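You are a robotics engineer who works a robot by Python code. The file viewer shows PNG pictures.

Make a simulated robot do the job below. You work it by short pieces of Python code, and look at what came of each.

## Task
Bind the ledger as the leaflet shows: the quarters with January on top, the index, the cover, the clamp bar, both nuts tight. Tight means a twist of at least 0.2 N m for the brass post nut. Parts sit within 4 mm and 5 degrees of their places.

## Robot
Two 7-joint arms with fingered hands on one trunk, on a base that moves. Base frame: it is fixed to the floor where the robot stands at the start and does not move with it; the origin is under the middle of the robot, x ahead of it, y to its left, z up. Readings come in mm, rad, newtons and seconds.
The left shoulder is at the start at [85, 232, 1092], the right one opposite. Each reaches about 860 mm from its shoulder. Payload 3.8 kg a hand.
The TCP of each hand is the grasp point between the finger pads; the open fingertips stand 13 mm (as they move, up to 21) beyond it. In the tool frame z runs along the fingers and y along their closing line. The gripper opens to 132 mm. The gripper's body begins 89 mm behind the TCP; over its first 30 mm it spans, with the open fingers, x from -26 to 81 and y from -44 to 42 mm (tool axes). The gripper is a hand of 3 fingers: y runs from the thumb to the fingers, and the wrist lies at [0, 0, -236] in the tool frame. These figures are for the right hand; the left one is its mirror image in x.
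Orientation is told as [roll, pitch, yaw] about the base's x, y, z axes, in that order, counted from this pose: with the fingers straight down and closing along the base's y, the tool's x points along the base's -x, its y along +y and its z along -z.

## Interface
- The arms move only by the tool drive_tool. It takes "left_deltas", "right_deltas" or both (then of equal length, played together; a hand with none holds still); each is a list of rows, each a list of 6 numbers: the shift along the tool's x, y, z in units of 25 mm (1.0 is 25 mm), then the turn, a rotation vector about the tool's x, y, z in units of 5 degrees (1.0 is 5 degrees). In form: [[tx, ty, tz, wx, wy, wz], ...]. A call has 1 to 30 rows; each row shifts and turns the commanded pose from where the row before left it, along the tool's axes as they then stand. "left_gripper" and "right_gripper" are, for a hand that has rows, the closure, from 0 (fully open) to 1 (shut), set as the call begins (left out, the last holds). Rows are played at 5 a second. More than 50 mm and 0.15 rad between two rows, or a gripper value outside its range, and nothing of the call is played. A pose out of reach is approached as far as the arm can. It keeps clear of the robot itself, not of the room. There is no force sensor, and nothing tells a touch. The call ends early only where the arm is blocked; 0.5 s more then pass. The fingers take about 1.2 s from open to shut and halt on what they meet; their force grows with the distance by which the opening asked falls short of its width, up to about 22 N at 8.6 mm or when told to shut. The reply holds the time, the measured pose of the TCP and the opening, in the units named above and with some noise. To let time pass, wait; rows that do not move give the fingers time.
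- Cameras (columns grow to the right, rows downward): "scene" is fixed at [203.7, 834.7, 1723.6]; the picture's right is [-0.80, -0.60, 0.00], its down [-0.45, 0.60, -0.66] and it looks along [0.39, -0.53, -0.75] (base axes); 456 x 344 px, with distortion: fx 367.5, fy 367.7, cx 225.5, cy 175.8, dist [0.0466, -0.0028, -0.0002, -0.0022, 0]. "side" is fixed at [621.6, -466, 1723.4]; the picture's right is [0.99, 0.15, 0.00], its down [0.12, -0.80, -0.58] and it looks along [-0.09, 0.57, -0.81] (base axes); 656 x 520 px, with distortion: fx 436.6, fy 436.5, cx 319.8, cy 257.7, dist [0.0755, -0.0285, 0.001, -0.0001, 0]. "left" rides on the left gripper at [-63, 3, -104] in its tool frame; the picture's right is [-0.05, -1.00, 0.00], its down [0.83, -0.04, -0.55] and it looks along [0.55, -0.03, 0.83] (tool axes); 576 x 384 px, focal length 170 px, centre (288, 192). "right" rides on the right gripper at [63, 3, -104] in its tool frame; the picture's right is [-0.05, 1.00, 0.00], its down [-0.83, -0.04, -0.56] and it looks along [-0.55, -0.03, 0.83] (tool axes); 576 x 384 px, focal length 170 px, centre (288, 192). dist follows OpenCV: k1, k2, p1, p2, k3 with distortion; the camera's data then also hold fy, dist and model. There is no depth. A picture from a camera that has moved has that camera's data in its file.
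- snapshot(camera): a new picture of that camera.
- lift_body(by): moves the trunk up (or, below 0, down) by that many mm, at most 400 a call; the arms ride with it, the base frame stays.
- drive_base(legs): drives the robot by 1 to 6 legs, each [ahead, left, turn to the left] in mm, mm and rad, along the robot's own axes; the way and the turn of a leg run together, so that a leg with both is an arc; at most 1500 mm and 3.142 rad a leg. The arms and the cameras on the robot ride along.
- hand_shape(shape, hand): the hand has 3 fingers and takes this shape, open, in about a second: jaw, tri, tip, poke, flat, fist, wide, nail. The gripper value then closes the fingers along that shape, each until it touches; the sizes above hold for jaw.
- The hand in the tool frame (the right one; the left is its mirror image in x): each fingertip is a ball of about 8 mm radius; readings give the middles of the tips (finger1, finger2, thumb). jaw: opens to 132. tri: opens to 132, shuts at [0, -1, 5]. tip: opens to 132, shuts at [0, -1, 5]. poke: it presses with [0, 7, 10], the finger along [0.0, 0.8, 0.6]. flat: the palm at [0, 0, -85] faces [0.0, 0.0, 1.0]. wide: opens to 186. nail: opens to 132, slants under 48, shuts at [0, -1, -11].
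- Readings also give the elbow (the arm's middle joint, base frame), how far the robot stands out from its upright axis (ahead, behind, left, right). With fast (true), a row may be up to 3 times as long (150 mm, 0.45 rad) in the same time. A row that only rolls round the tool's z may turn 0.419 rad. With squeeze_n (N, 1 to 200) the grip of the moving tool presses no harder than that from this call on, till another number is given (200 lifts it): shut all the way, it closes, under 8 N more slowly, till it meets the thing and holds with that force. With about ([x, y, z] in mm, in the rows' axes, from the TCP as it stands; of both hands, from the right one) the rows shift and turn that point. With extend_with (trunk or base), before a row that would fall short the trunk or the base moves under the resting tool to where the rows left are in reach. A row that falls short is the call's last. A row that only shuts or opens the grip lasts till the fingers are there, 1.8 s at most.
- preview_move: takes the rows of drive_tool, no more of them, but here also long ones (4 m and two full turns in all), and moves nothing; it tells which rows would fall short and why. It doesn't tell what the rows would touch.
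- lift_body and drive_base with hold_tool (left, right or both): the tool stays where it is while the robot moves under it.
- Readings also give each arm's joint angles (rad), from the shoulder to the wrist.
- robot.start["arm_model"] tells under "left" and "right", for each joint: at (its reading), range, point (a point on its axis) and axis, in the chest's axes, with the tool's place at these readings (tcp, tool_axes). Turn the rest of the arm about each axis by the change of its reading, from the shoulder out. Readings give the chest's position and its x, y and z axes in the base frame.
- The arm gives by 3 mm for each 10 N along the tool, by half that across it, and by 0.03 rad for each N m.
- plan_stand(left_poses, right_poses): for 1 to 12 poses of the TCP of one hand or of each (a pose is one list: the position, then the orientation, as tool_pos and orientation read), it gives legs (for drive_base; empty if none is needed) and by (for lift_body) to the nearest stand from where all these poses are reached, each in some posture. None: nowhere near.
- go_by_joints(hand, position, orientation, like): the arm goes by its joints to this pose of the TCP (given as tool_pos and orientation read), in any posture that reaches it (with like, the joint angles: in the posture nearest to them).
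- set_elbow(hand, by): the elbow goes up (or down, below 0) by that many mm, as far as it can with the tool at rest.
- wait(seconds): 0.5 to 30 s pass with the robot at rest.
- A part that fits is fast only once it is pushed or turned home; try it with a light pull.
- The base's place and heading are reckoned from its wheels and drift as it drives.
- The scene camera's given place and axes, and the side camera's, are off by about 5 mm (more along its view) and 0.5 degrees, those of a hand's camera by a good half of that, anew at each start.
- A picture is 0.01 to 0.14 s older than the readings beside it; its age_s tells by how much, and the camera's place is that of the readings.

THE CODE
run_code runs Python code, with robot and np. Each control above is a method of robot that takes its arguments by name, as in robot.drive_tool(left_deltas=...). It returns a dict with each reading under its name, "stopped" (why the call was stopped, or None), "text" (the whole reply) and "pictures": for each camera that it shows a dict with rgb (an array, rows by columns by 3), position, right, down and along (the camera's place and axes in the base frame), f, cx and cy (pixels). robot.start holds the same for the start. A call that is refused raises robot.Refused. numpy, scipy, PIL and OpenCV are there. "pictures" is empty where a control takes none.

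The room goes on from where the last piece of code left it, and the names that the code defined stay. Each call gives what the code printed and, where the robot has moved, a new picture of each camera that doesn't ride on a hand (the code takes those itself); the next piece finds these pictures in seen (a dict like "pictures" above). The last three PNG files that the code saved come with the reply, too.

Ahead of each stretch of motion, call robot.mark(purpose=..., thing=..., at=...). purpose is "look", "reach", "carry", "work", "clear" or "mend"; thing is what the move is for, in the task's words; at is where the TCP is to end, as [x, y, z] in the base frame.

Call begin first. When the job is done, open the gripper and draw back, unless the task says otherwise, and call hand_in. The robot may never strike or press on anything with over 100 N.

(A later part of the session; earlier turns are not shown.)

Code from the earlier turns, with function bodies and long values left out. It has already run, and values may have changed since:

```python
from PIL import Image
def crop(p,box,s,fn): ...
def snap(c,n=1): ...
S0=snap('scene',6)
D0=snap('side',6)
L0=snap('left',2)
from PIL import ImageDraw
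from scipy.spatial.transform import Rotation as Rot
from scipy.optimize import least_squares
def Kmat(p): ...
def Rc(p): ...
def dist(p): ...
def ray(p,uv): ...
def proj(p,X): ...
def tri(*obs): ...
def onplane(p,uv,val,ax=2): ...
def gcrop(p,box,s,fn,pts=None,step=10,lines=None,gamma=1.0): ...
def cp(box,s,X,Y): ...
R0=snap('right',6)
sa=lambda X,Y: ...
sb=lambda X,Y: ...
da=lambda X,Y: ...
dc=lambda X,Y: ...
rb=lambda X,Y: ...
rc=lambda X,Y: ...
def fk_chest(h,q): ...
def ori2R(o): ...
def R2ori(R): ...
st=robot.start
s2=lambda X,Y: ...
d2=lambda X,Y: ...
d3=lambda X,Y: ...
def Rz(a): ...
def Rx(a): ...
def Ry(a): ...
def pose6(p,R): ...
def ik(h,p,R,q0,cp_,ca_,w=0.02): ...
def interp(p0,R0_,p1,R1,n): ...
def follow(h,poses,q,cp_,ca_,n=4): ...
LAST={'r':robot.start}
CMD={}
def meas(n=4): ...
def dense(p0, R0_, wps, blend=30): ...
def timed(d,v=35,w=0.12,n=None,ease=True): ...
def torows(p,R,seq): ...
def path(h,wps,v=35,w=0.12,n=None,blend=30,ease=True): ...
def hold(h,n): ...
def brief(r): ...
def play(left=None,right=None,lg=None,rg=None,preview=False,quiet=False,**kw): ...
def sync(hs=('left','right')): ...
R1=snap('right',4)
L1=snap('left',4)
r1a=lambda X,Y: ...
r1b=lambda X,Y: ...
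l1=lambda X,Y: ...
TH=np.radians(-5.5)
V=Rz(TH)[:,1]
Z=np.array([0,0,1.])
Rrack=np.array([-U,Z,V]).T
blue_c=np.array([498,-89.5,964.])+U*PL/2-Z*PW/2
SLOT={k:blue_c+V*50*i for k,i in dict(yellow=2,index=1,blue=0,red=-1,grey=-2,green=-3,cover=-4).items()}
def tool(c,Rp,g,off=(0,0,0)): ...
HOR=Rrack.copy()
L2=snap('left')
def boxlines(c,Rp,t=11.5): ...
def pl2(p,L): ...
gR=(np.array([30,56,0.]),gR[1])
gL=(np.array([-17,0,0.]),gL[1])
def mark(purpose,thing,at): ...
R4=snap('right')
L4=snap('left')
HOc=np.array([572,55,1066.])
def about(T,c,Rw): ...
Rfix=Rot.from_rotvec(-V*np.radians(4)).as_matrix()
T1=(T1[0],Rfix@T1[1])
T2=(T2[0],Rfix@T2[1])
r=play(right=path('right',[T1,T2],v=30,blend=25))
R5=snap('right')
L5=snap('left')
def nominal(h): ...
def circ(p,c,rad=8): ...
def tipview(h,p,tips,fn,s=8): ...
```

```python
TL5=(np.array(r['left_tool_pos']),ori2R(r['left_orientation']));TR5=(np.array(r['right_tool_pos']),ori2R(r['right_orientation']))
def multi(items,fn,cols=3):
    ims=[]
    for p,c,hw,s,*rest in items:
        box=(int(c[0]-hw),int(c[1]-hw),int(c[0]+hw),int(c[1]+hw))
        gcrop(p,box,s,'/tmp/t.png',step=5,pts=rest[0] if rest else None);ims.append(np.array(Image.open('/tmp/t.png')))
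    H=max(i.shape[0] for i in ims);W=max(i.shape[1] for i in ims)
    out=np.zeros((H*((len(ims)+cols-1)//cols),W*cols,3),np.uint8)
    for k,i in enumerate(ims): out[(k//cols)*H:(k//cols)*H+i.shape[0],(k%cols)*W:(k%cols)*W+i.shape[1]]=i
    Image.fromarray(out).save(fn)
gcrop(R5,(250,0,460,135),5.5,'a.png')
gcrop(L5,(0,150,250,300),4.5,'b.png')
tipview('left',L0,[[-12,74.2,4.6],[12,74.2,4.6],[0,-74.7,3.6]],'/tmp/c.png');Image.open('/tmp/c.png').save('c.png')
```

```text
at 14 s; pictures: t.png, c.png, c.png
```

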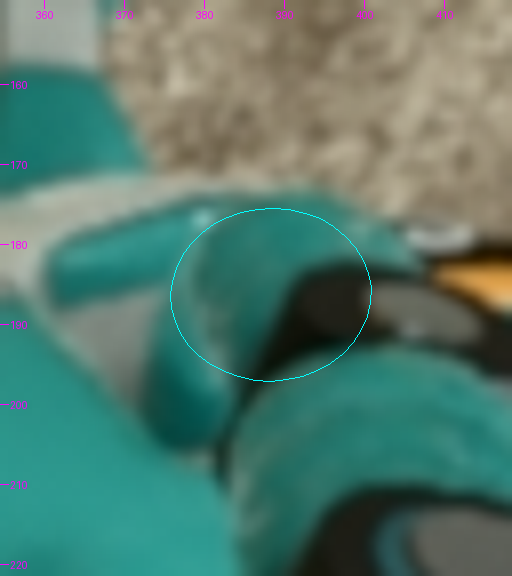

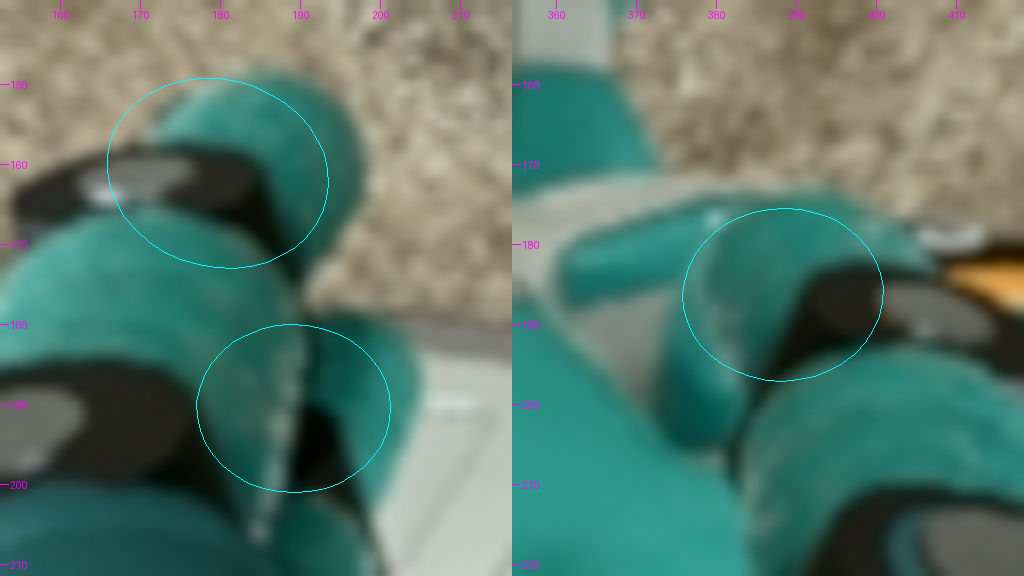

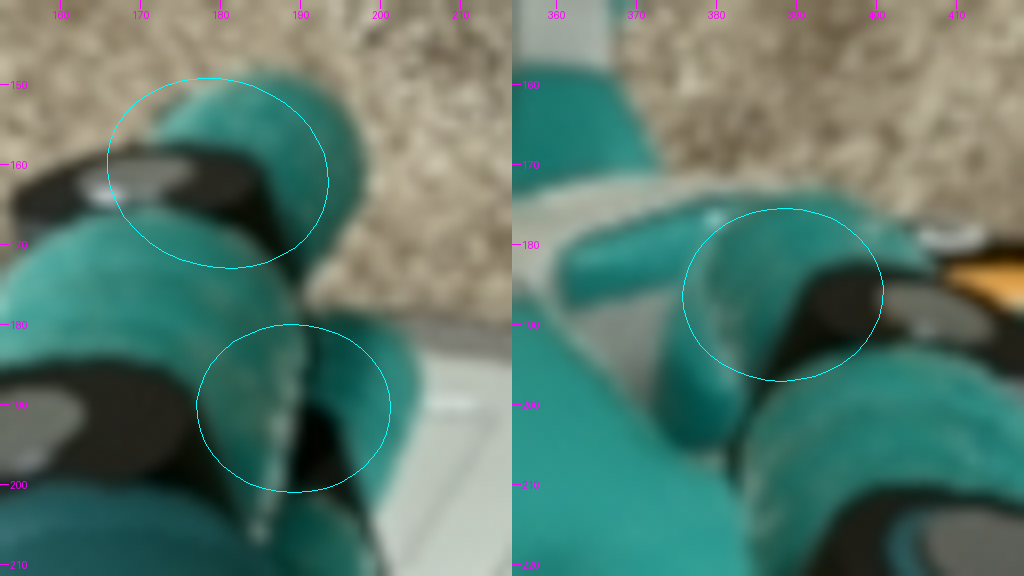

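View /workdir/runs/start0/a.png

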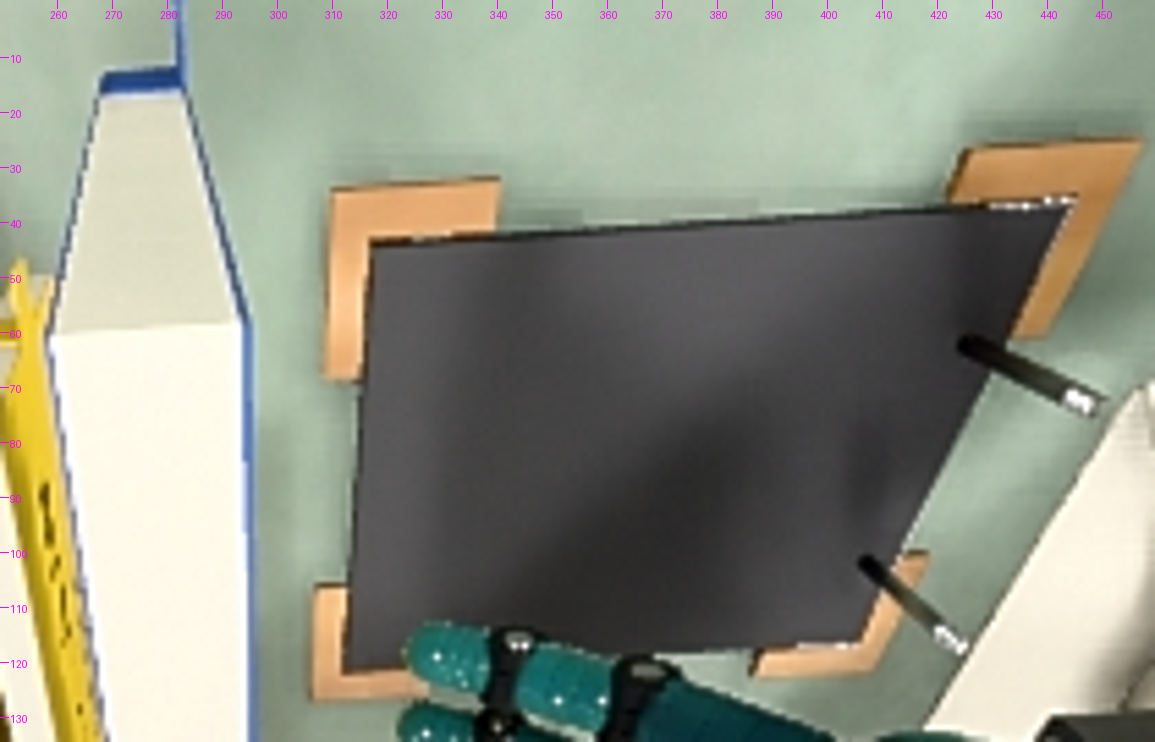

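View /workdir/runs/start0/b.png

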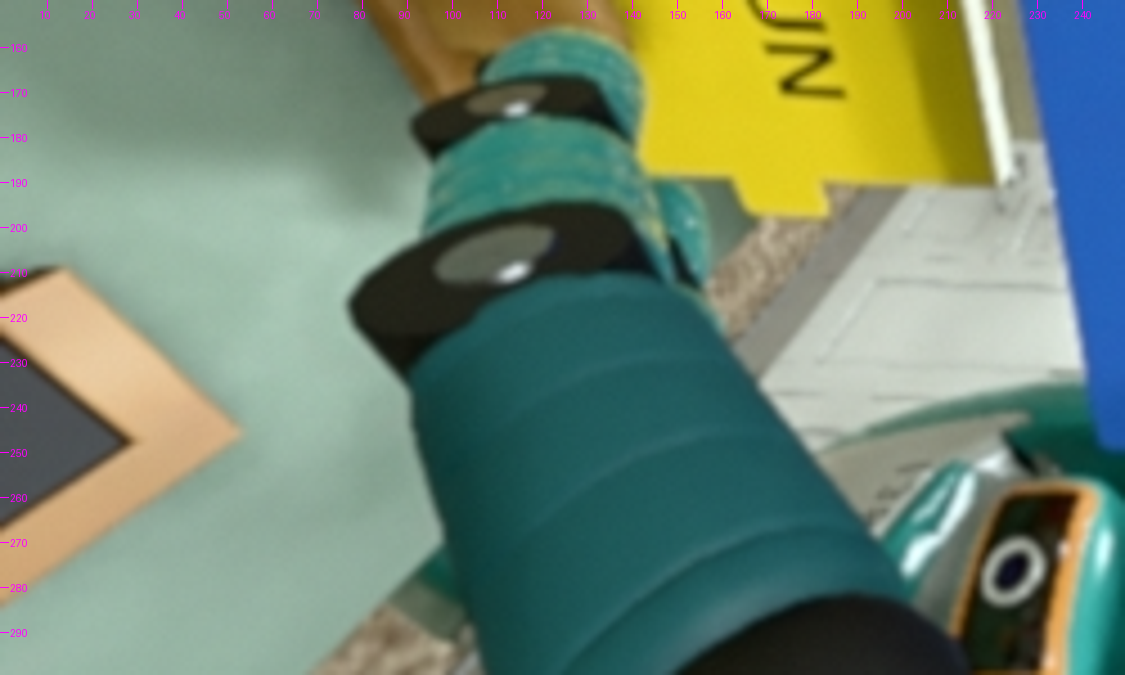

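```python
def gcrop(p,box,s,fn=None,pts=None,step=10,lines=None,gamma=1.0):
    a=np.clip(np.asarray(p['rgb'],float),0,255); a=255*(a/255)**gamma
    im=Image.fromarray(a.astype(np.uint8)).crop(box)
    im=im.resize((int(im.width*s),int(im.height*s)),Image.BICUBIC); d=ImageDraw.Draw(im)
    for x in range((box[0]//step+1)*step,box[2],step):
        X=(x+.5-box[0])*s; d.line([X,0,X,8],fill=(255,0,255)); d.text((X-8,9),str(x),fill=(255,0,255))
    for y in range((box[1]//step+1)*step,box[3],step):
        Y=(y+.5-box[1])*s; d.line([0,Y,8,Y],fill=(255,0,255)); d.text((10,Y-5),str(y),fill=(255,0,255))
    f=lambda q:((q[0]+.5-box[0])*s,(q[1]+.5-box[1])*s)
    if pts is not None:
        for q in pts:
            X,Y=f(q); d.line([X-4,Y,X+4,Y],fill=(255,0,0)); d.line([X,Y-4,X,Y+4],fill=(255,0,0))
    if lines is not None:
        for L in lines: d.line([f(q) for q in L],fill=(0,255,255))
    if fn: im.save(fn)
    return np.array(im)
def tile(ims,fn,cols=2):
    H=max(i.shape[0] for i in ims);W=max(i.shape[1] for i in ims)
    out=np.zeros((H*((len(ims)+cols-1)//cols),W*cols,3),np.uint8)
    for k,i in enumerate(ims): out[(k//cols)*H:(k//cols)*H+i.shape[0],(k%cols)*W:(k%cols)*W+i.shape[1]]=i
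    Image.fromarray(out).save(fn)
PAR={};OBS=[];PICS={}
def par(n,v,s): PAR[n]=[np.atleast_1d(np.array(v,float)),np.atleast_1d(np.array(v,float)),np.ones(np.size(v))*np.array(s,float)]
for h in ['left','right']: par('c'+h,np.zeros(6),[3,3,3,.005,.005,.005])
for h in ['scene','side']: par('c'+h,np.zeros(6),[6,6,9,.01,.01,.01])
par('odo',np.zeros(3),[3,3,.004])
def addpic(n,p,cam,pre=False,s=(.6,.002)):
    PICS[n]=(p,cam,pre)
    if cam in('left','right'): par('n'+n,np.zeros(6),[s[0]]*3+[s[1]]*3)
def corr(p,cam,P=None,n=None,pre=False):
    P=P or {k:v[0] for k,v in PAR.items()}
    d=P['c'+cam]+(P['n'+n] if n and 'n'+n in P else 0)
    R=Rc(p);q=dict(p);pos=np.array(p['position'])+R@d[:3];R=R@Rot.from_rotvec(d[3:]).as_matrix()
    if pre: Ro=Rz(P['odo'][2]);pos=Ro@(pos-[500,100,0])+[500,100,0]+np.r_[P['odo'][:2],0];R=Ro@R
    q.update(position=pos,right=R[:,0],down=R[:,1],along=R[:,2])
    if cam in('left','right'): q.update(cx=287.5,cy=191.5)
    return q
def CP_(n): p,cam,pre=PICS[n];return corr(p,cam,None,n,pre)
def obs(n,fn,uv,s=.5,tag=''): OBS.append((n,fn,np.array(uv,float),s,tag))
EXTRA=[]
def solve(show=True,free=None):
    keys=[k for k in PAR if free is None or k in free];sz=[len(PAR[k][0]) for k in keys];ix=np.cumsum([0]+sz)
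    sc=np.concatenate([PAR[k][2] for k in keys]);pr=np.concatenate([PAR[k][1] for k in keys])
    def unpack(x):
        P={k:v[0] for k,v in PAR.items()};xx=pr+x*sc
        P.update({k:xx[ix[i]:ix[i+1]] for i,k in enumerate(keys)});return P
    byn={}
    for o in OBS: byn.setdefault(o[0],[]).append(o)
    def res(x,det=False):
        P=unpack(x);out=[x];D=[]
        for n,os_ in byn.items():
            p,cam,pre=PICS[n];q=corr(p,cam,P,n,pre)
            e=proj(q,np.array([o[1](P) for o in os_]))-np.array([o[2] for o in os_])
            out.append((e/np.array([np.ones(2)*o[3] for o in os_])).ravel());D+=[(n,o[4],ee) for o,ee in zip(os_,e)]
        out+=[np.atleast_1d(f(P)) for f in EXTRA]
        return D if det else np.concatenate(out)
    x0=(np.concatenate([PAR[k][0] for k in keys])-pr)/sc
    s=least_squares(res,x0,loss='soft_l1',f_scale=2.,max_nfev=25)
    P=unpack(s.x);sd=np.sqrt(np.diag(np.linalg.pinv(s.jac.T@s.jac)))*sc
    global SD;SD={k:sd[ix[i]:ix[i+1]] for i,k in enumerate(keys)}
    for k in keys: PAR[k][0]=P[k]
    if show:
        for n,t,e in res(s.x,True):
            if np.abs(e).max()>1.0: print('  resid',n,t,e)
def val(): return {k:v[0] for k,v in PAR.items()}
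def show(*ks):
    for k in ks: print(k,np.round(PAR[k][0],4).tolist(),'+-',np.round(SD.get(k,0),3).tolist())
par('jig',[598,216,821,TH],[20,20,20,.1]); par('jdim',[140,214,14,70,70,15,0],[3,3,3,3,5,4,3]) # W,L,post inset,spacing,tip h,bracket margin,bracket z
def J(f): return lambda P:P['jig'][:3]+Rz(P['jig'][3])@np.array(f(P['jdim']))
bc=lambda a,b:J(lambda d:[a*d[0]/2,b*d[1]/2,0])      # a:+far, b:+left
kc=lambda a,b:J(lambda d:[a*(d[0]/2+d[5]),b*(d[1]/2+d[5]),d[6]])
post=lambda a,t:J(lambda d:[a*d[3]/2,d[1]/2-d[2],t*d[4]])
def pt(n,v): par(n,v,30);return lambda P:P[n]
addpic('S0',S0,'scene',True);addpic('D0',D0,'side',True);addpic('R0',R0,'right',True)
for n,p,cam in [('R1',R1,'right'),('L1',L1,'left'),('R5',R5,'right'),('L5',L5,'left'),('R4',R4,'right'),('L4',L4,'left')]: addpic(n,p,cam)
NM={id(v[0]):k for k,v in PICS.items()}
def O(fn,tag,*os_,s=.5):
    for p,uv in os_: obs(NM[id(p)],fn,uv,s,tag)
r5=lambda X,Y:(R5,cp((250,0),5.5,X,Y));l5b=lambda X,Y:(L5,cp((0,150),4.5,X,Y));l5=lambda X,Y:(L5,cp((120,0),3,X,Y));r5w=lambda X,Y:(R5,cp((130,0),3,X,Y))
r4=lambda X,Y:(R4,cp((130,0),3,X,Y));l4=lambda X,Y:(L4,cp((100,0),3,X,Y))
O(bc(1,-1),'bFR',sa(576,309),da(612,905),rb(1154,431),r1b(103,508),r5(344,672),r4(812,362))
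O(bc(-1,-1),'bNR',sa(908,521),da(108,798),rc(143,117),r1b(183,106),l1(503,277),r5(372,243),l5b(132,441),r4(940,39))
O(bc(-1,1),'bNL',sa(470,930),da(287,228),rc(598,130),r1b(877,133),l1(80,196),r5(1077,198),s=.7)
O(bc(1,1),'bFL',sa(130,682),da(745,310),r5(860,645),s=.7)
O(kc(-1,-1),'kNR',r1b(150,54),l1(515,313),r5(331,189),l5b(244,433),rc(119,88),sa(965,523))
O(kc(-1,1),'kNL',r1b(942,92),l1(50,226),r5(1143,141),rc(640,106),da(258,188),sa(472,990))
O(kc(1,-1),'kFR',r1b(57,533),r5(311,700),rb(1116,452),sa(573,272),r4(779,383))
O(kc(1,1),'kFL',r5(873,671),da(793,287))
O(post(-1,0),'pN0',sa(410,838),da(391,282),r1b(774,249),l1(119,104),r5(969,345))
O(post(1,0),'pF0',sa(240,714),da(620,323),r1b(668,445),r5(866,563))
O(post(-1,1),'pN1',sa(416,690),da(401,110),r1b(975,327),l1(114,48),r5(1100,410),s=.8)
O(post(1,1),'pF1',sa(237,565),da(641,165),r1b(825,546),r5(964,650),s=.8)
O(pt('nut1',[730,233,830]),'nut1',sa(164,415),da(918,539))
O(pt('nut2',[780,121,830]),'nut2',sa(253,164),da(1086,886),rb(1166,646),r1b(121,764),r4(787,521))
O(pt('yTN',[508,15,964]),'yTN',r1a(729,245),l1(970,312),l5b(995,184),rb(1028,435),dc(296,54),sb(590,654),r4(894,69))
O(pt('yTNb',[508,4,964]),'yTNb',r1a(665,245),l5b(1013,184),rb(975,433),dc(292,79),sb(606,642),r4(841,72))
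# held blue plate
par('pdim',[214,140,11.8,14,70],[2,1,.7,2,1.5])
def plate(n,c,Rp):
    par(n,np.zeros(6),[30]*3+[.3]*3)
    def pose(P): return c+P[n][:3],Rot.from_rotvec(P[n][3:]).as_matrix()@Rp
    def corner(a,b,z): return lambda P:pose(P)[0]+pose(P)[1]@(np.array([a,b,z])*P['pdim'][:3]/2)
    def hole(b,z=1): return lambda P:pose(P)[0]+pose(P)[1]@np.array([-P['pdim'][0]/2+P['pdim'][3],b*P['pdim'][4]/2,z*P['pdim'][2]/2])
    return pose,corner,hole
pose5,cn,hl=plate('blue5',HOc.copy(),HOR)
O(cn(-1,-1,1),'c',l5(255,80));O(cn(-1,1,1),'c',l5(893,97),r5w(504,794));O(cn(1,1,1),'c',l5(683,740),r5(252,323));O(cn(1,1,-1),'c',r5(46,337));O(cn(-1,1,-1),'c',r5w(475,795))
O(hl(-1),'h',l5(416,163));O(hl(1),'h',l5(714,174))
obs('L5',cn(1,-1,1),l5(368,727)[1],[.5,3],'c');obs('R5',cn(1,-1,1),r5(182,66)[1],[.4,2],'c');obs('R5',cn(1,-1,-1),r5(98,72)[1],[.4,2],'c')
EXTRA.append(lambda P:(P['jdim'][[0,1,2,3]]-P['pdim'][[1,0,3,4]])/[.5,1,.7,.1])
# fingertips: shift of the picture at 120 mm depth, along the picture's right
EXTRA.append(lambda P:[(P['cleft'][0]+120*P['cleft'][4]+2.5)/.5,(P['cright'][0]+120*P['cright'][4]-1.1)/.5,(P['cleft'][1]-120*P['cleft'][3]-1.0)/1,(P['cright'][1]-120*P['cright'][3]-1.8)/1])
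solve();show('cleft','cright','odo','jig','jdim','pdim','blue5','nut1','nut2','yTN','yTNb')
c5,R5p=pose5(val());print('plate in left tool',CMD['left'][1].T@(c5-TL5[0]),'in right tool',TR5[1].T@(c5+R5p@gR[0]-TR5[0]))
```

```text
resid R4 bFR [-1.42  0.08]
  resid L1 pN1 [0.29 1.23]
  resid L5 yTN [1.07 0.82]
  resid L5 yTNb [-0.42 -3.78]
  resid L5 c [-1.34  0.55]
cleft [-2.1657, 1.0072, 0.3335, -0.0019, -0.0022, 0.0008] +- [0.572, 0.912, 1.057, 0.003, 0.003, 0.003]
cright [1.0373, 2.1998, -3.9348, 0.0015, -0.0005, 0.004] +- [0.564, 0.83, 1.142, 0.003, 0.003, 0.003]
odo [-0.6982, 1.519, -0.0019] +- [1.317, 1.117, 0.003]
jig [596.218, 218.3516, 826.6389, -0.0989] +- [1.288, 1.042, 1.326, 0.003]
jdim [139.6832, 215.4157, 13.6258, 69.8132, 71.5119, 12.9296, -1.4989] +- [0.548, 0.729, 0.431, 0.432, 0.874, 0.237, 0.515]
pdim [214.8314, 139.9969, 12.0273, 13.7921, 69.8152] +- [0.813, 0.552, 0.223, 0.266, 0.431]
blue5 [-2.925, -2.2072, 4.3252, -0.0312, 0.0235, -0.0005] +- [1.058, 0.645, 0.753, 0.004, 0.003, 0.003]
nut1 [730.3265, 232.3887, 836.3949] +- [1.88, 1.785, 2.274]
nut2 [778.8913, 121.9446, 836.2956] +- [1.875, 1.341, 1.915]
yTN [508.0035, 17.5394, 967.8419] +- [1.061, 0.738, 0.984]
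yTNb [506.8808, 5.4606, 967.5888] +- [1.08, 0.759, 1.041]
plate in left tool [17.82 -9.63 53.06] in right tool [-2.71  0.1  -3.17]
at 14 s; pictures: none, as the robot has not moved
```

```python
PL=215.
gL=(np.array([-17,0,2.]),gL[1])
T=tool(c5,R5p,gL)
mark('reach','OCT-DEC quarter (blue)',T[0])
r=play(left=path('left',[T],v=16),lg=1-158/186)
print(r['left_fingertips'])
L6a=snap('left');R6a=snap('right')
tile([gcrop(corr(L6a,'left'),(100,0,480,300),1.8,step=50,lines=pl2(corr(L6a,'left'),boxlines(c5,R5p,12))),gcrop(R6a,(220,60,420,300),2.5,step=50)],'a.png')
print(Rot.from_matrix(R5p).as_matrix().T@(np.array(r['left_tool_pos'])-c5))
```

```text
t 15.5 stopped None
left [ 584.7   51.5 1068.7] dev [-1.48 -1.64 -1.21] [ 0.5  -0.24  0.04] open 158.9 q [ 1.66  1.36 -1.18  2.06  0.19  0.59 -1.76]
right [ 538.8   57.5 1123.1] dev [-3.34 -0.38  1.1 ] [0.06 0.07 0.24] open 8.3 q [ 2.61  0.81 -1.21  1.83  1.99 -1.77  0.18]
[[-11.9, 86.0, -3.1], [12.3, 86.3, -3.4], [0.3, -88.3, -3.9]]
[-15.71  -1.3    0.27]
at 15 s; pictures: scene, side, a.png
```

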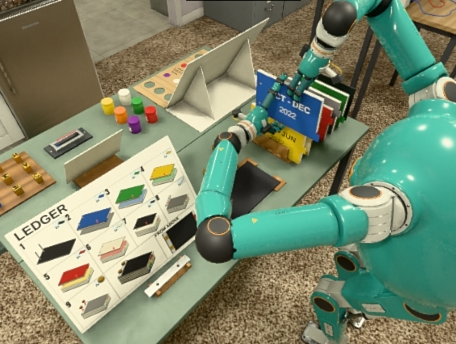

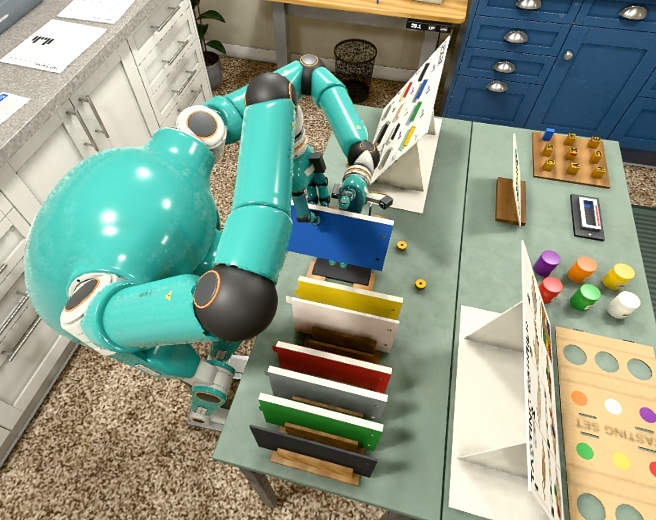

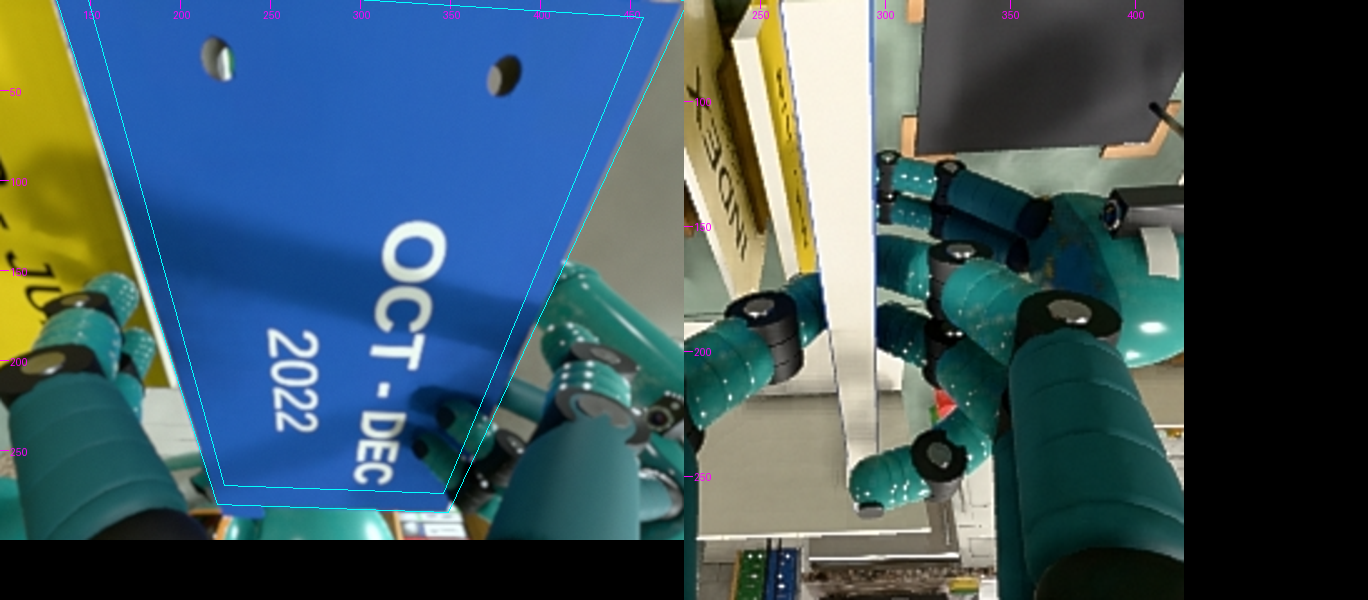

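```python
r=play(left=hold('left',1),lg=1.0)
print(r['left_fingertips'])
L6=snap('left');R6=snap('right')
tile([gcrop(corr(L6,'left'),(100,0,480,300),1.8,step=50,lines=pl2(corr(L6,'left'),boxlines(c5,R5p,12))),gcrop(R6,(260,100,380,290),4,step=50)],'a.png')
```

```text
t 17.7 stopped None
left [ 585.9   52.1 1067.8] dev [-0.28 -1.04 -2.11] [ 0.51 -0.13  0.1 ] open 133.2 q [ 1.66  1.37 -1.18  2.06  0.2   0.59 -1.76]
right [ 538.7   57.3 1123.4] dev [-3.44 -0.58  1.4 ] [0.12 0.06 0.15] open 8.4 q [ 2.61  0.81 -1.21  1.83  1.99 -1.77  0.18]
[[-12.2, 76.0, 4.2], [12.0, 76.5, 4.1], [-0.1, -77.1, 2.8]]
at 18 s; pictures: scene, side, a.png
```

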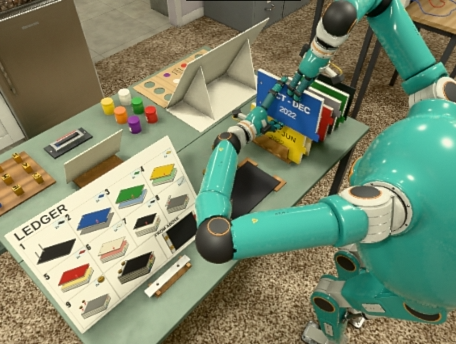

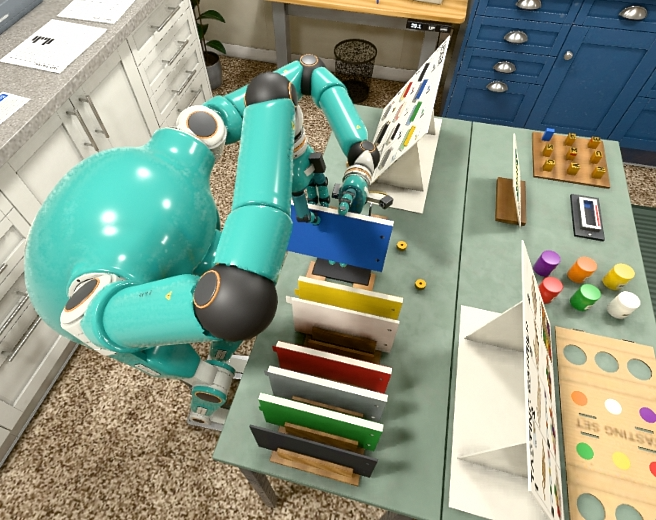

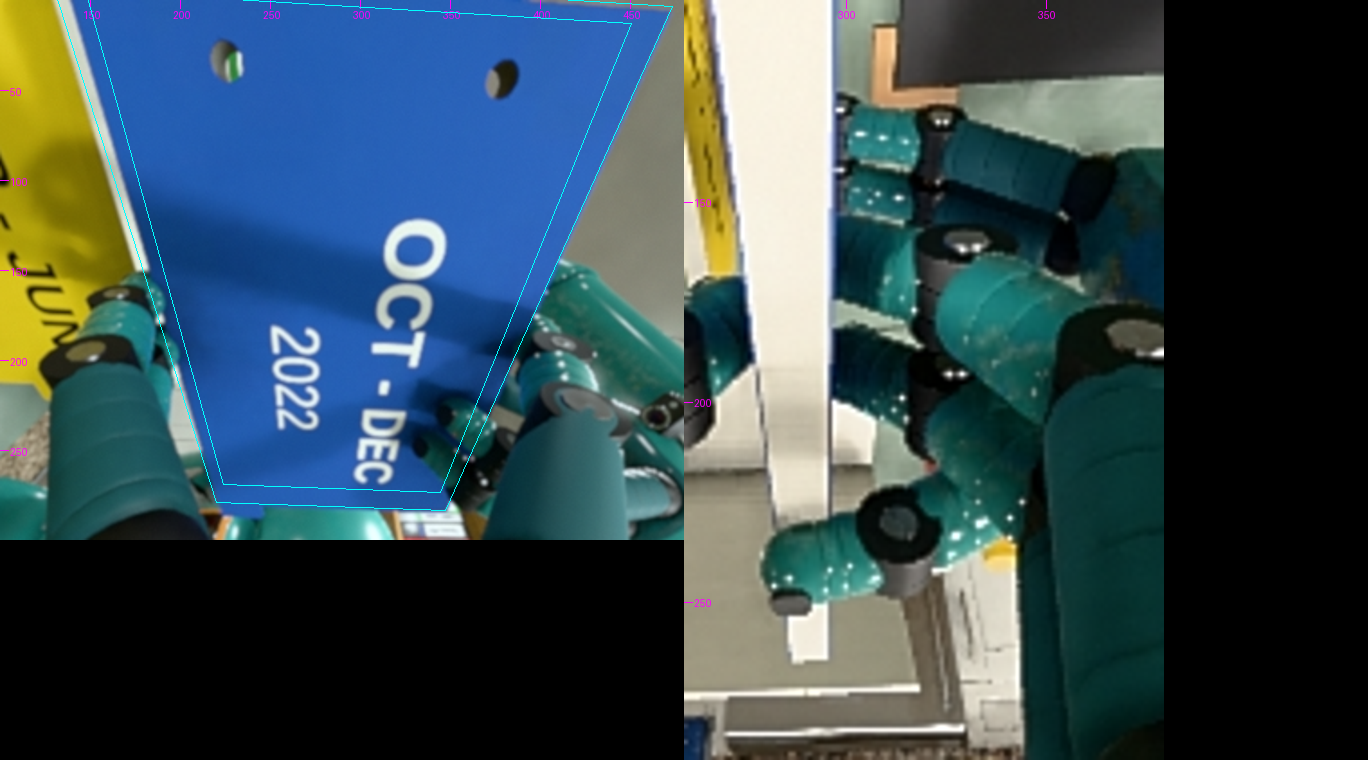

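```python
p,R=CMD['right']
mark('clear','OCT-DEC quarter (blue)',p-R[:,2]*45)
play(right=hold('right',1),rg=1-26/132,quiet=True)
r=play(right=path('right',[(p-R[:,2]*45,R)],v=22))
print(r['left_fingertips'])
L7=snap('left');R7=snap('right')
gcrop(corr(L7,'left'),(120,0,490,300),3,'a.png',step=50,lines=pl2(corr(L7,'left'),boxlines(c5,R5p,12)))
```

```text
t 20.1 stopped None
left [ 587.2   51.9 1068.9] dev [ 1.02 -1.24 -1.01] [ 0.18  0.02 -0.01] open 133.2 q [ 1.68  1.37 -1.2   2.07  0.23  0.59 -1.79]
right [ 527.6   58.1 1165.7] dev [-2.19 -0.96  0.44] [0.   0.01 0.23] open 25.4 q [ 2.7   0.79 -1.19  1.73  2.05 -1.84  0.14]
[[-11.1, 76.3, 4.5], [11.5, 77.1, 3.4], [-0.1, -77.1, 2.8]]
at 20 s; pictures: scene, side, a.png
```

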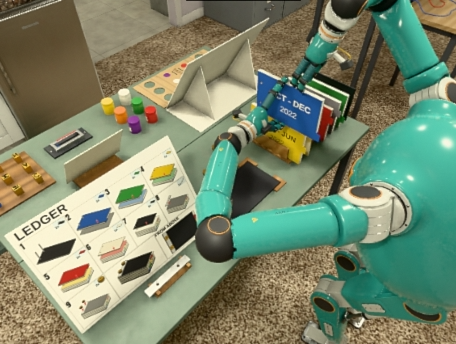

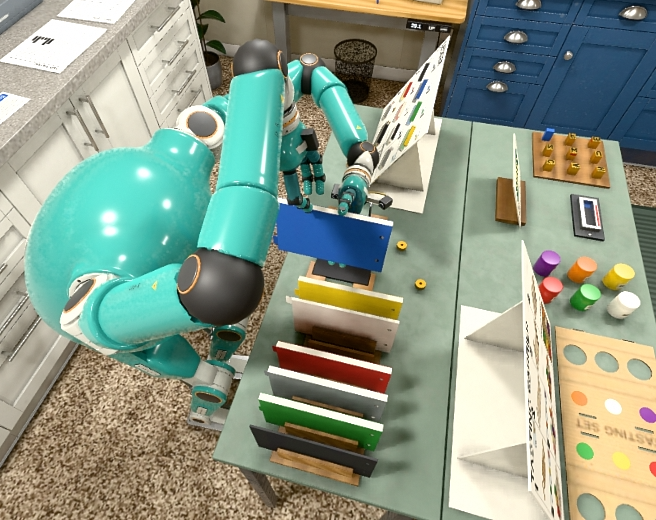

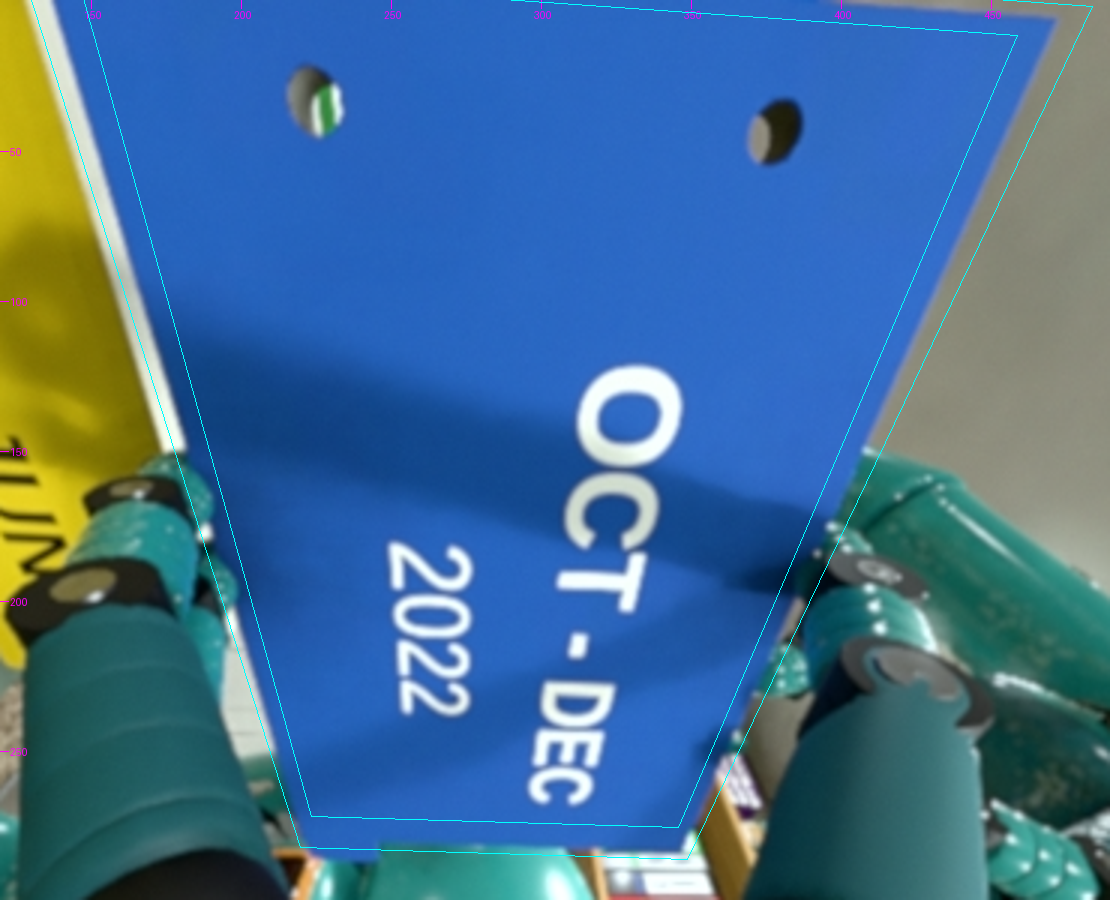

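```python
from scipy.ndimage import map_coordinates, gaussian_filter1d
REL={'left':[],'right':[]}
def addrel(h,p,T): REL[h].append((T[1].T@(p['position']-T[0]),T[1].T@Rc(p)))
def TT(h,r=None):
    r=r or LAST['r'];return (np.array(r[h+'_tool_pos'],float),ori2R(r[h+'_orientation']))
for h,p,T in [('left',L0,TT('left',st)),('right',R0,TT('right',st)),('left',L5,TL5),('right',R5,TR5),('left',L7,TT('left')),('right',R7,TT('right'))]: addrel(h,p,T)
REL['left'].append((np.array([-63,4.53,-104.84]),REL['left'][0][1]));REL['right'].append((np.array([63.21,3.01,-103.46]),REL['right'][0][1]))
def mount(h):
    m=np.array([1,1,1.]) if h=='right' else np.array([-1,1,1.])
    pos=np.mean([x[0] for x in REL['right']]+[x[0]*[-1,1,1] for x in REL['left']],0)
    pos=np.clip(pos,np.array([63,3,-104])-.5,np.array([63,3,-104])+.5)*m
    return pos,Rot.from_matrix([x[1] for x in REL[h]]).mean().as_matrix()
for h in REL: print(h,[np.round(x[0],1).tolist() for x in REL[h]],mount(h)[0])
def shot(h,n=1):
    p=snap(h,n);T=TT(h);addrel(h,p,T)
    # tool pose: mean of the reading and of what the camera's data tell
    mp,mR=mount(h);R2_=Rc(p)@mR.T;p2=p['position']-R2_@mp
    Rm=Rot.from_matrix([T[1],R2_]).mean().as_matrix();pm=(T[0]+p2)/2
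    Rcam=Rm@mR;p.update(position=pm+Rm@mp,right=Rcam[:,0],down=Rcam[:,1],along=Rcam[:,2],T=(pm,Rm),h=h)
    return p
def intool(p,h):
    mp,mR=mount(h);q=dict(p);q.update(position=mp,right=mR[:,0],down=mR[:,1],along=mR[:,2]);return corr(q,h)
def edgefind(q,X,N,rng,mode='grad'):
    a=proj(q,X);n=proj(q,X+0.5*N)-a;return a,n
def sample_edges(q,X,Tg,N,rng):
    a=proj(q,X);t=proj(q,X+0.3*Tg)-a;t/=np.linalg.norm(t,axis=1)[:,None];n=np.c_[-t[:,1],t[:,0]]
    n*=np.sign(np.sum(n*(proj(q,X+0.3*N)-a),1))[:,None]
    s=np.arange(-rng-1,rng+1.01,.25);pts=a[:,None]+s[None,:,None]*n[:,None]
    img=np.asarray(q['rgb'],float);H,W=img.shape[:2]
    v=np.stack([map_coordinates(img[...,c],[pts[...,1],pts[...,0]],order=1,mode='nearest') for c in range(3)],-1)
    g=np.linalg.norm(gaussian_filter1d(v,2.5,axis=1,order=1),axis=2)*4
    ok=(pts[...,0].min(1)>0)&(pts[...,0].max(1)<W-1)&(pts[...,1].min(1)>0)&(pts[...,1].max(1)<H-1)
    out=np.zeros(len(X));
    for i in range(len(X)):
        gi=g[i];pk=[j for j in range(3,len(s)-3) if gi[j]>=gi[j-1] and gi[j]>gi[j+1] and gi[j]>max(4,.3*gi.max())]
        if not pk: ok[i]=False;continue
        j=pk[0];d=gi[j-1]-2*gi[j]+gi[j+1];out[i]=s[j]+(0.25*.5*(gi[j-1]-gi[j+1])/d if d else 0)
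    return a+out[:,None]*n,n,ok
HR=4.2
def plate_model(t,L=None,W=140.,inset=13.8,skip=(-45,25)):
    L=L or PL;X=[];Tg=[];N=[];w=[]
    for x in np.arange(-L/2+6,L/2-5,4):
        if skip and skip[0]<x<skip[1]: continue
        for b in(-1,1): X.append([x,b*W/2,t/2]);Tg.append([1,0,0]);N.append([0,b,0]);w.append(1)
    for y in np.arange(-W/2+6,W/2-5,4):
        for a in(-1,1): X.append([a*L/2,y,t/2]);Tg.append([0,1,0]);N.append([a,0,0]);w.append(1)
    for b in(-1,1):
        for an in np.linspace(0,2*np.pi,20,endpoint=False):
            c,s=np.cos(an),np.sin(an);X.append([-L/2+inset+HR*c,b*35+HR*s,t/2]);Tg.append([-s,c,0]);N.append([-c,-s,0]);w.append(2)
    return map(lambda z:np.array(z,float),(X,Tg,N,w))
def fit_model(q,c,Rp,model,rngs=(7,5,3,2,2),fn=None,box=(100,0,490,300),s=2.5,prior=None):
    X,Tg,N,w=model;c=np.array(c,float)
    for rng in rngs:
        f,n,ok=sample_edges(q,c+X@Rp.T,Tg@Rp.T,N@Rp.T,rng)
        def res(x):
            R=Rot.from_rotvec(x[3:]/100).as_matrix()@Rp
            e=np.sum((proj(q,c+x[:3]+X[ok]@R.T)-f[ok])*n[ok],1)
            return np.r_[e*np.sqrt(w[ok]),x*(0.02 if prior is None else prior)]
        so=least_squares(res,np.zeros(6),loss='cauchy',f_scale=max(.5,rng/4));x=so.x
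        c=c+x[:3];Rp=Rot.from_rotvec(x[3:]/100).as_matrix()@Rp
    e=res(x)[:-6];print('fit: n',ok.sum(),'inliers',(abs(e)<.8).sum(),'median',np.median(abs(e)).round(2))
    if fn: gcrop(q,box,s,fn,step=50,pts=f[ok][abs(e)<.8])
    return c,Rp
def rv(R): return np.degrees(Rot.from_matrix(R).as_rotvec())
def inhand(p,t,g0=None,fn=None,**k):
    q=intool(p,'left');c0,Rp0=g0 if g0 is not None else (-gL[1].T@gL[0],gL[1].T)
    c,Rp=fit_model(q,c0,Rp0,list(plate_model(t,**k)),fn=fn)
    print('plate in left tool',c,'tilt',rv(Rp@gL[1]),'holes mid',c+Rp@[-PL/2+13.8,0,0]);return c,Rp
ih=inhand(L7,12,fn='a.png')
def tool_for(ih,c,Rp):
    R=Rp@ih[1].T;return (c-R@ih[0],R)
P_=val();TH=P_['jig'][3];U=Rz(TH)[:,0];V=Rz(TH)[:,1];Rrack=np.array([-U,Z,V]).T; Rboard=np.array([-V,U,Z]).T
PM=(post(-1,0)(P_)+post(1,0)(P_))/2;print('post mid',PM,'tip z',post(1,1)(P_)[2])
def on_posts(zbot,t,d=(0,0)): return PM*[1,1,0]+U*d[0]+V*(d[1]-(PL/2-13.8))+Z*(zbot+t/2)
def clear_check(seq,ih,t=12):
    g=np.array([[x,y,z] for x in np.linspace(-PL/2-15,PL/2+15,12) for y in np.linspace(-85,85,8) for z in(-t/2-6,t/2)])
    m1=m2=m3=1e9
    for p,R in seq:
        X=p+(ih[0]+g@ih[1].T)@R.T;u=(X-PM)@U;v=(X-PM)@V
        d=lambda lo,hi:np.linalg.norm(np.maximum(0,np.maximum(np.array(lo)-np.c_[u,v,X[:,2]],np.c_[u,v,X[:,2]]-np.array(hi))),axis=1).min()
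        m1=min(m1,d([-85,-620,0],[150,-300,968]));m2=min(m2,d([-38,-3,0],[38,3,898]))
    print('clearance rack',round(m1),'posts',round(m2))
Tab=tool_for(ih,on_posts(915,12),Rboard);Tw=tool_for(ih,on_posts(965,12),Rboard)
seq=path('left',[Tw,Tab],v=30,w=.12,blend=40);clear_check(seq,ih);print(len(seq))
play(left=seq,preview=True)
```

```text
left [[-61.1, 4.5, -104.3], [-63.7, 3.5, -105.1], [-61.5, 3.2, -103.0], [-63.0, 4.5, -104.8]] [ -62.5     3.5  -103.96]
right [[61.0, 3.0, -104.4], [61.9, 3.4, -102.9], [62.1, 3.2, -103.7], [63.2, 3.0, -103.5]] [  62.5     3.5  -103.96]
fit: n 138 inliers 104 median 0.3
plate in left tool [17.1  -0.1   3.75] tilt [ 0.41  0.7  -0.01] holes mid [-76.6   -0.09   4.9 ]
post mid [605.51 311.97 826.64] tip z 898.1507612488498
clearance rack 31 posts 12
21
21 rows: every row is in reach
left fingertips at the last pose, as now bent (base frame): [[522.0, 255.0, 922.0], [520.0, 231.0, 922.0], [674.0, 228.0, 922.0]]
at 20 s; pictures: scene, side, a.png
```

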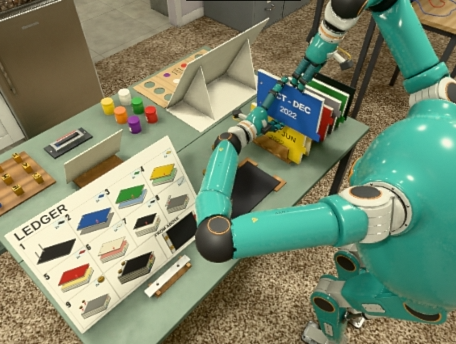

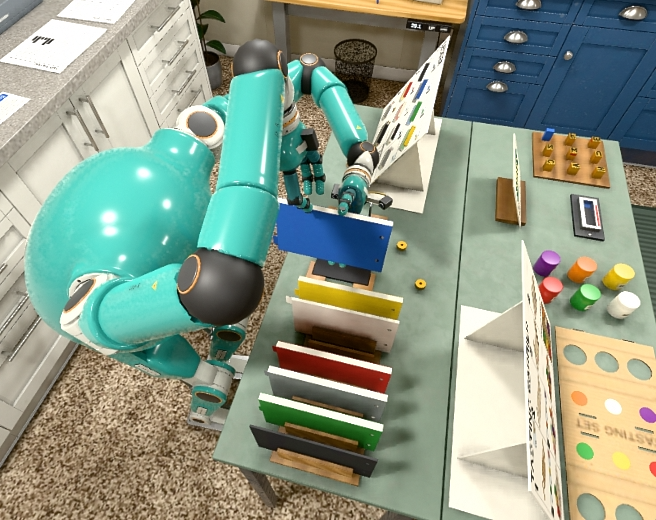

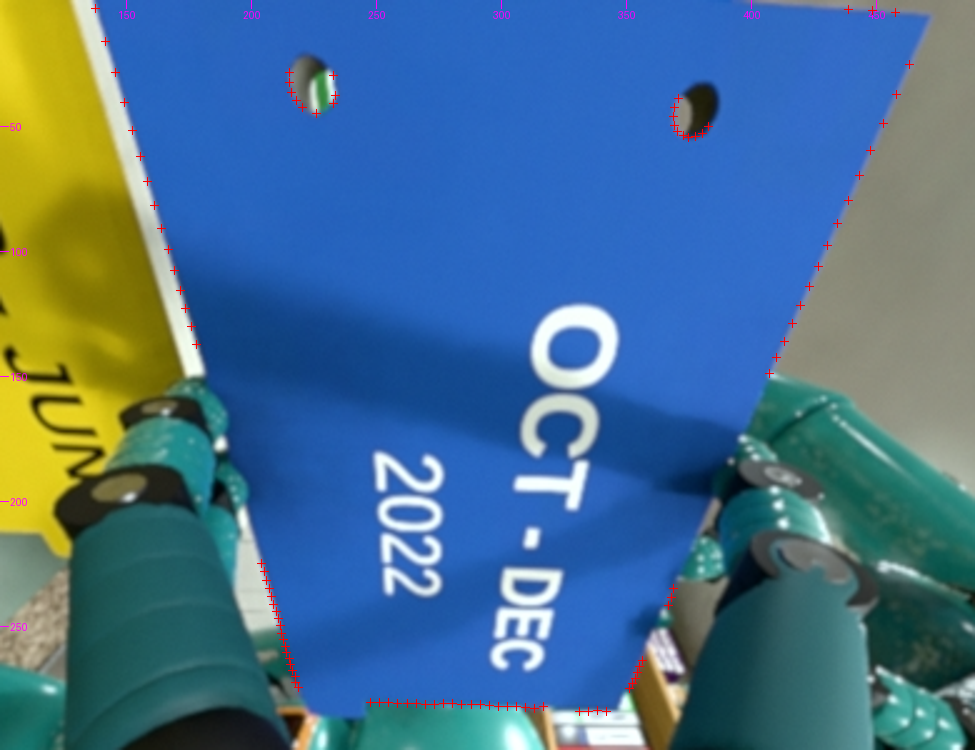

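```python
def holefit(q,c,Rp,t,x0,y0,r0=4.6):
    cx_=np.array([x0,y0,r0])
    for rng in (4,3,2):
        an=np.linspace(0,2*np.pi,32,endpoint=False);cs=np.c_[np.cos(an),np.sin(an),0*an]
        X=np.r_[cx_[:2],t/2]+cx_[2]*cs
        f,n,ok=sample_edges(q,c+X@Rp.T,np.c_[-cs[:,1],cs[:,0],cs[:,2]]@Rp.T,-cs@Rp.T,rng)
        pts=[]
        for uv in f[ok]:
            o,d=ray(q,uv);o=Rp.T@(o-c);d=Rp.T@d;pts.append((o+d*(t/2-o[2])/d[2])[:2])
        pts=np.array(pts)
        cx_=least_squares(lambda x:np.linalg.norm(pts-x[:2],axis=1)-x[2],cx_,loss='cauchy',f_scale=.3).x
    return cx_
q=intool(L7,'left')
for b in(-1,1): print(holefit(q,*ih,12,-PL/2+13.8,35*b))
HR=4.5
ih=inhand(L7,12)
for b in(-1,1): print(holefit(q,*ih,12,-PL/2+13.8,35*b))
P_=val();ytn=(P_['yTN']+P_['yTNb'])/2;yc=ytn+U*PL/2-Z*70
SLOT={k:yc+V*50*(i-2) for k,i in dict(yellow=2,index=1,blue=0,red=-1,grey=-2,green=-3,cover=-4).items()}
print(SLOT['blue'],blue_c)
gR=(np.array([30,54,0.]),gR[1])
Tab=tool_for(ih,on_posts(912,12),Rboard);Tw=tool_for(ih,on_posts(965,12),Rboard)
sl=path('left',[Tw,Tab],v=30,w=.12,blend=40)
Tg_=tool(SLOT['green']+Z*50,Rrack,gR);p,R=CMD['right']
sr=path('right',[(p-V*70+Z*5,R),Tg_],v=32,blend=60)
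mark('carry','OCT-DEC quarter (blue)',Tab[0])
r=play(left=hold('left',3)+sl,right=sr,rg=1-21/132)
L8=shot('left');R8=shot('right')
ih=inhand(L8,12,ih,fn='a.png')
gcrop(R8,(100,0,576,330),2.4,'b.png',step=50,lines=pl2(corr(R8,'right'),boxlines(SLOT['green'],Rrack,12)))
```

```text
[-93.57 -35.06   3.93]
[-93.43  34.98   3.88]
fit: n 135 inliers 94 median 0.34
plate in left tool [16.65 -0.04  3.66] tilt [ 0.51  0.73 -0.01] holes mid [-77.04  -0.02   4.86]
[-93.13 -34.99   3.93]
[-92.96  35.01   3.87]
[604.55 -98.62 897.72] [604.51 -99.76 894.  ]
t 26.0 stopped None
left [599.  234.1 922.2] dev [ 1.11 -1.15  0.33] [ 0.09 -0.35 -0.04] open 133.1 q [ 2.55  1.28 -1.96  2.06 -1.18  1.26  1.02]
right [ 557.6 -245.6 1002.8] dev [-2.28 -0.67  1.08] [-0.23 -0.01  0.29] open 20.9 q [ 2.11  1.8  -1.18  2.28  1.87 -1.6  -0.47]
fit: n 136 inliers 101 median 0.24
plate in left tool [17.59 -1.2   6.2 ] tilt [ 0.84 -2.31 -0.04] holes mid [-76.03  -1.1    2.42]
at 26 s; pictures: scene, side, a.png, b.png
```

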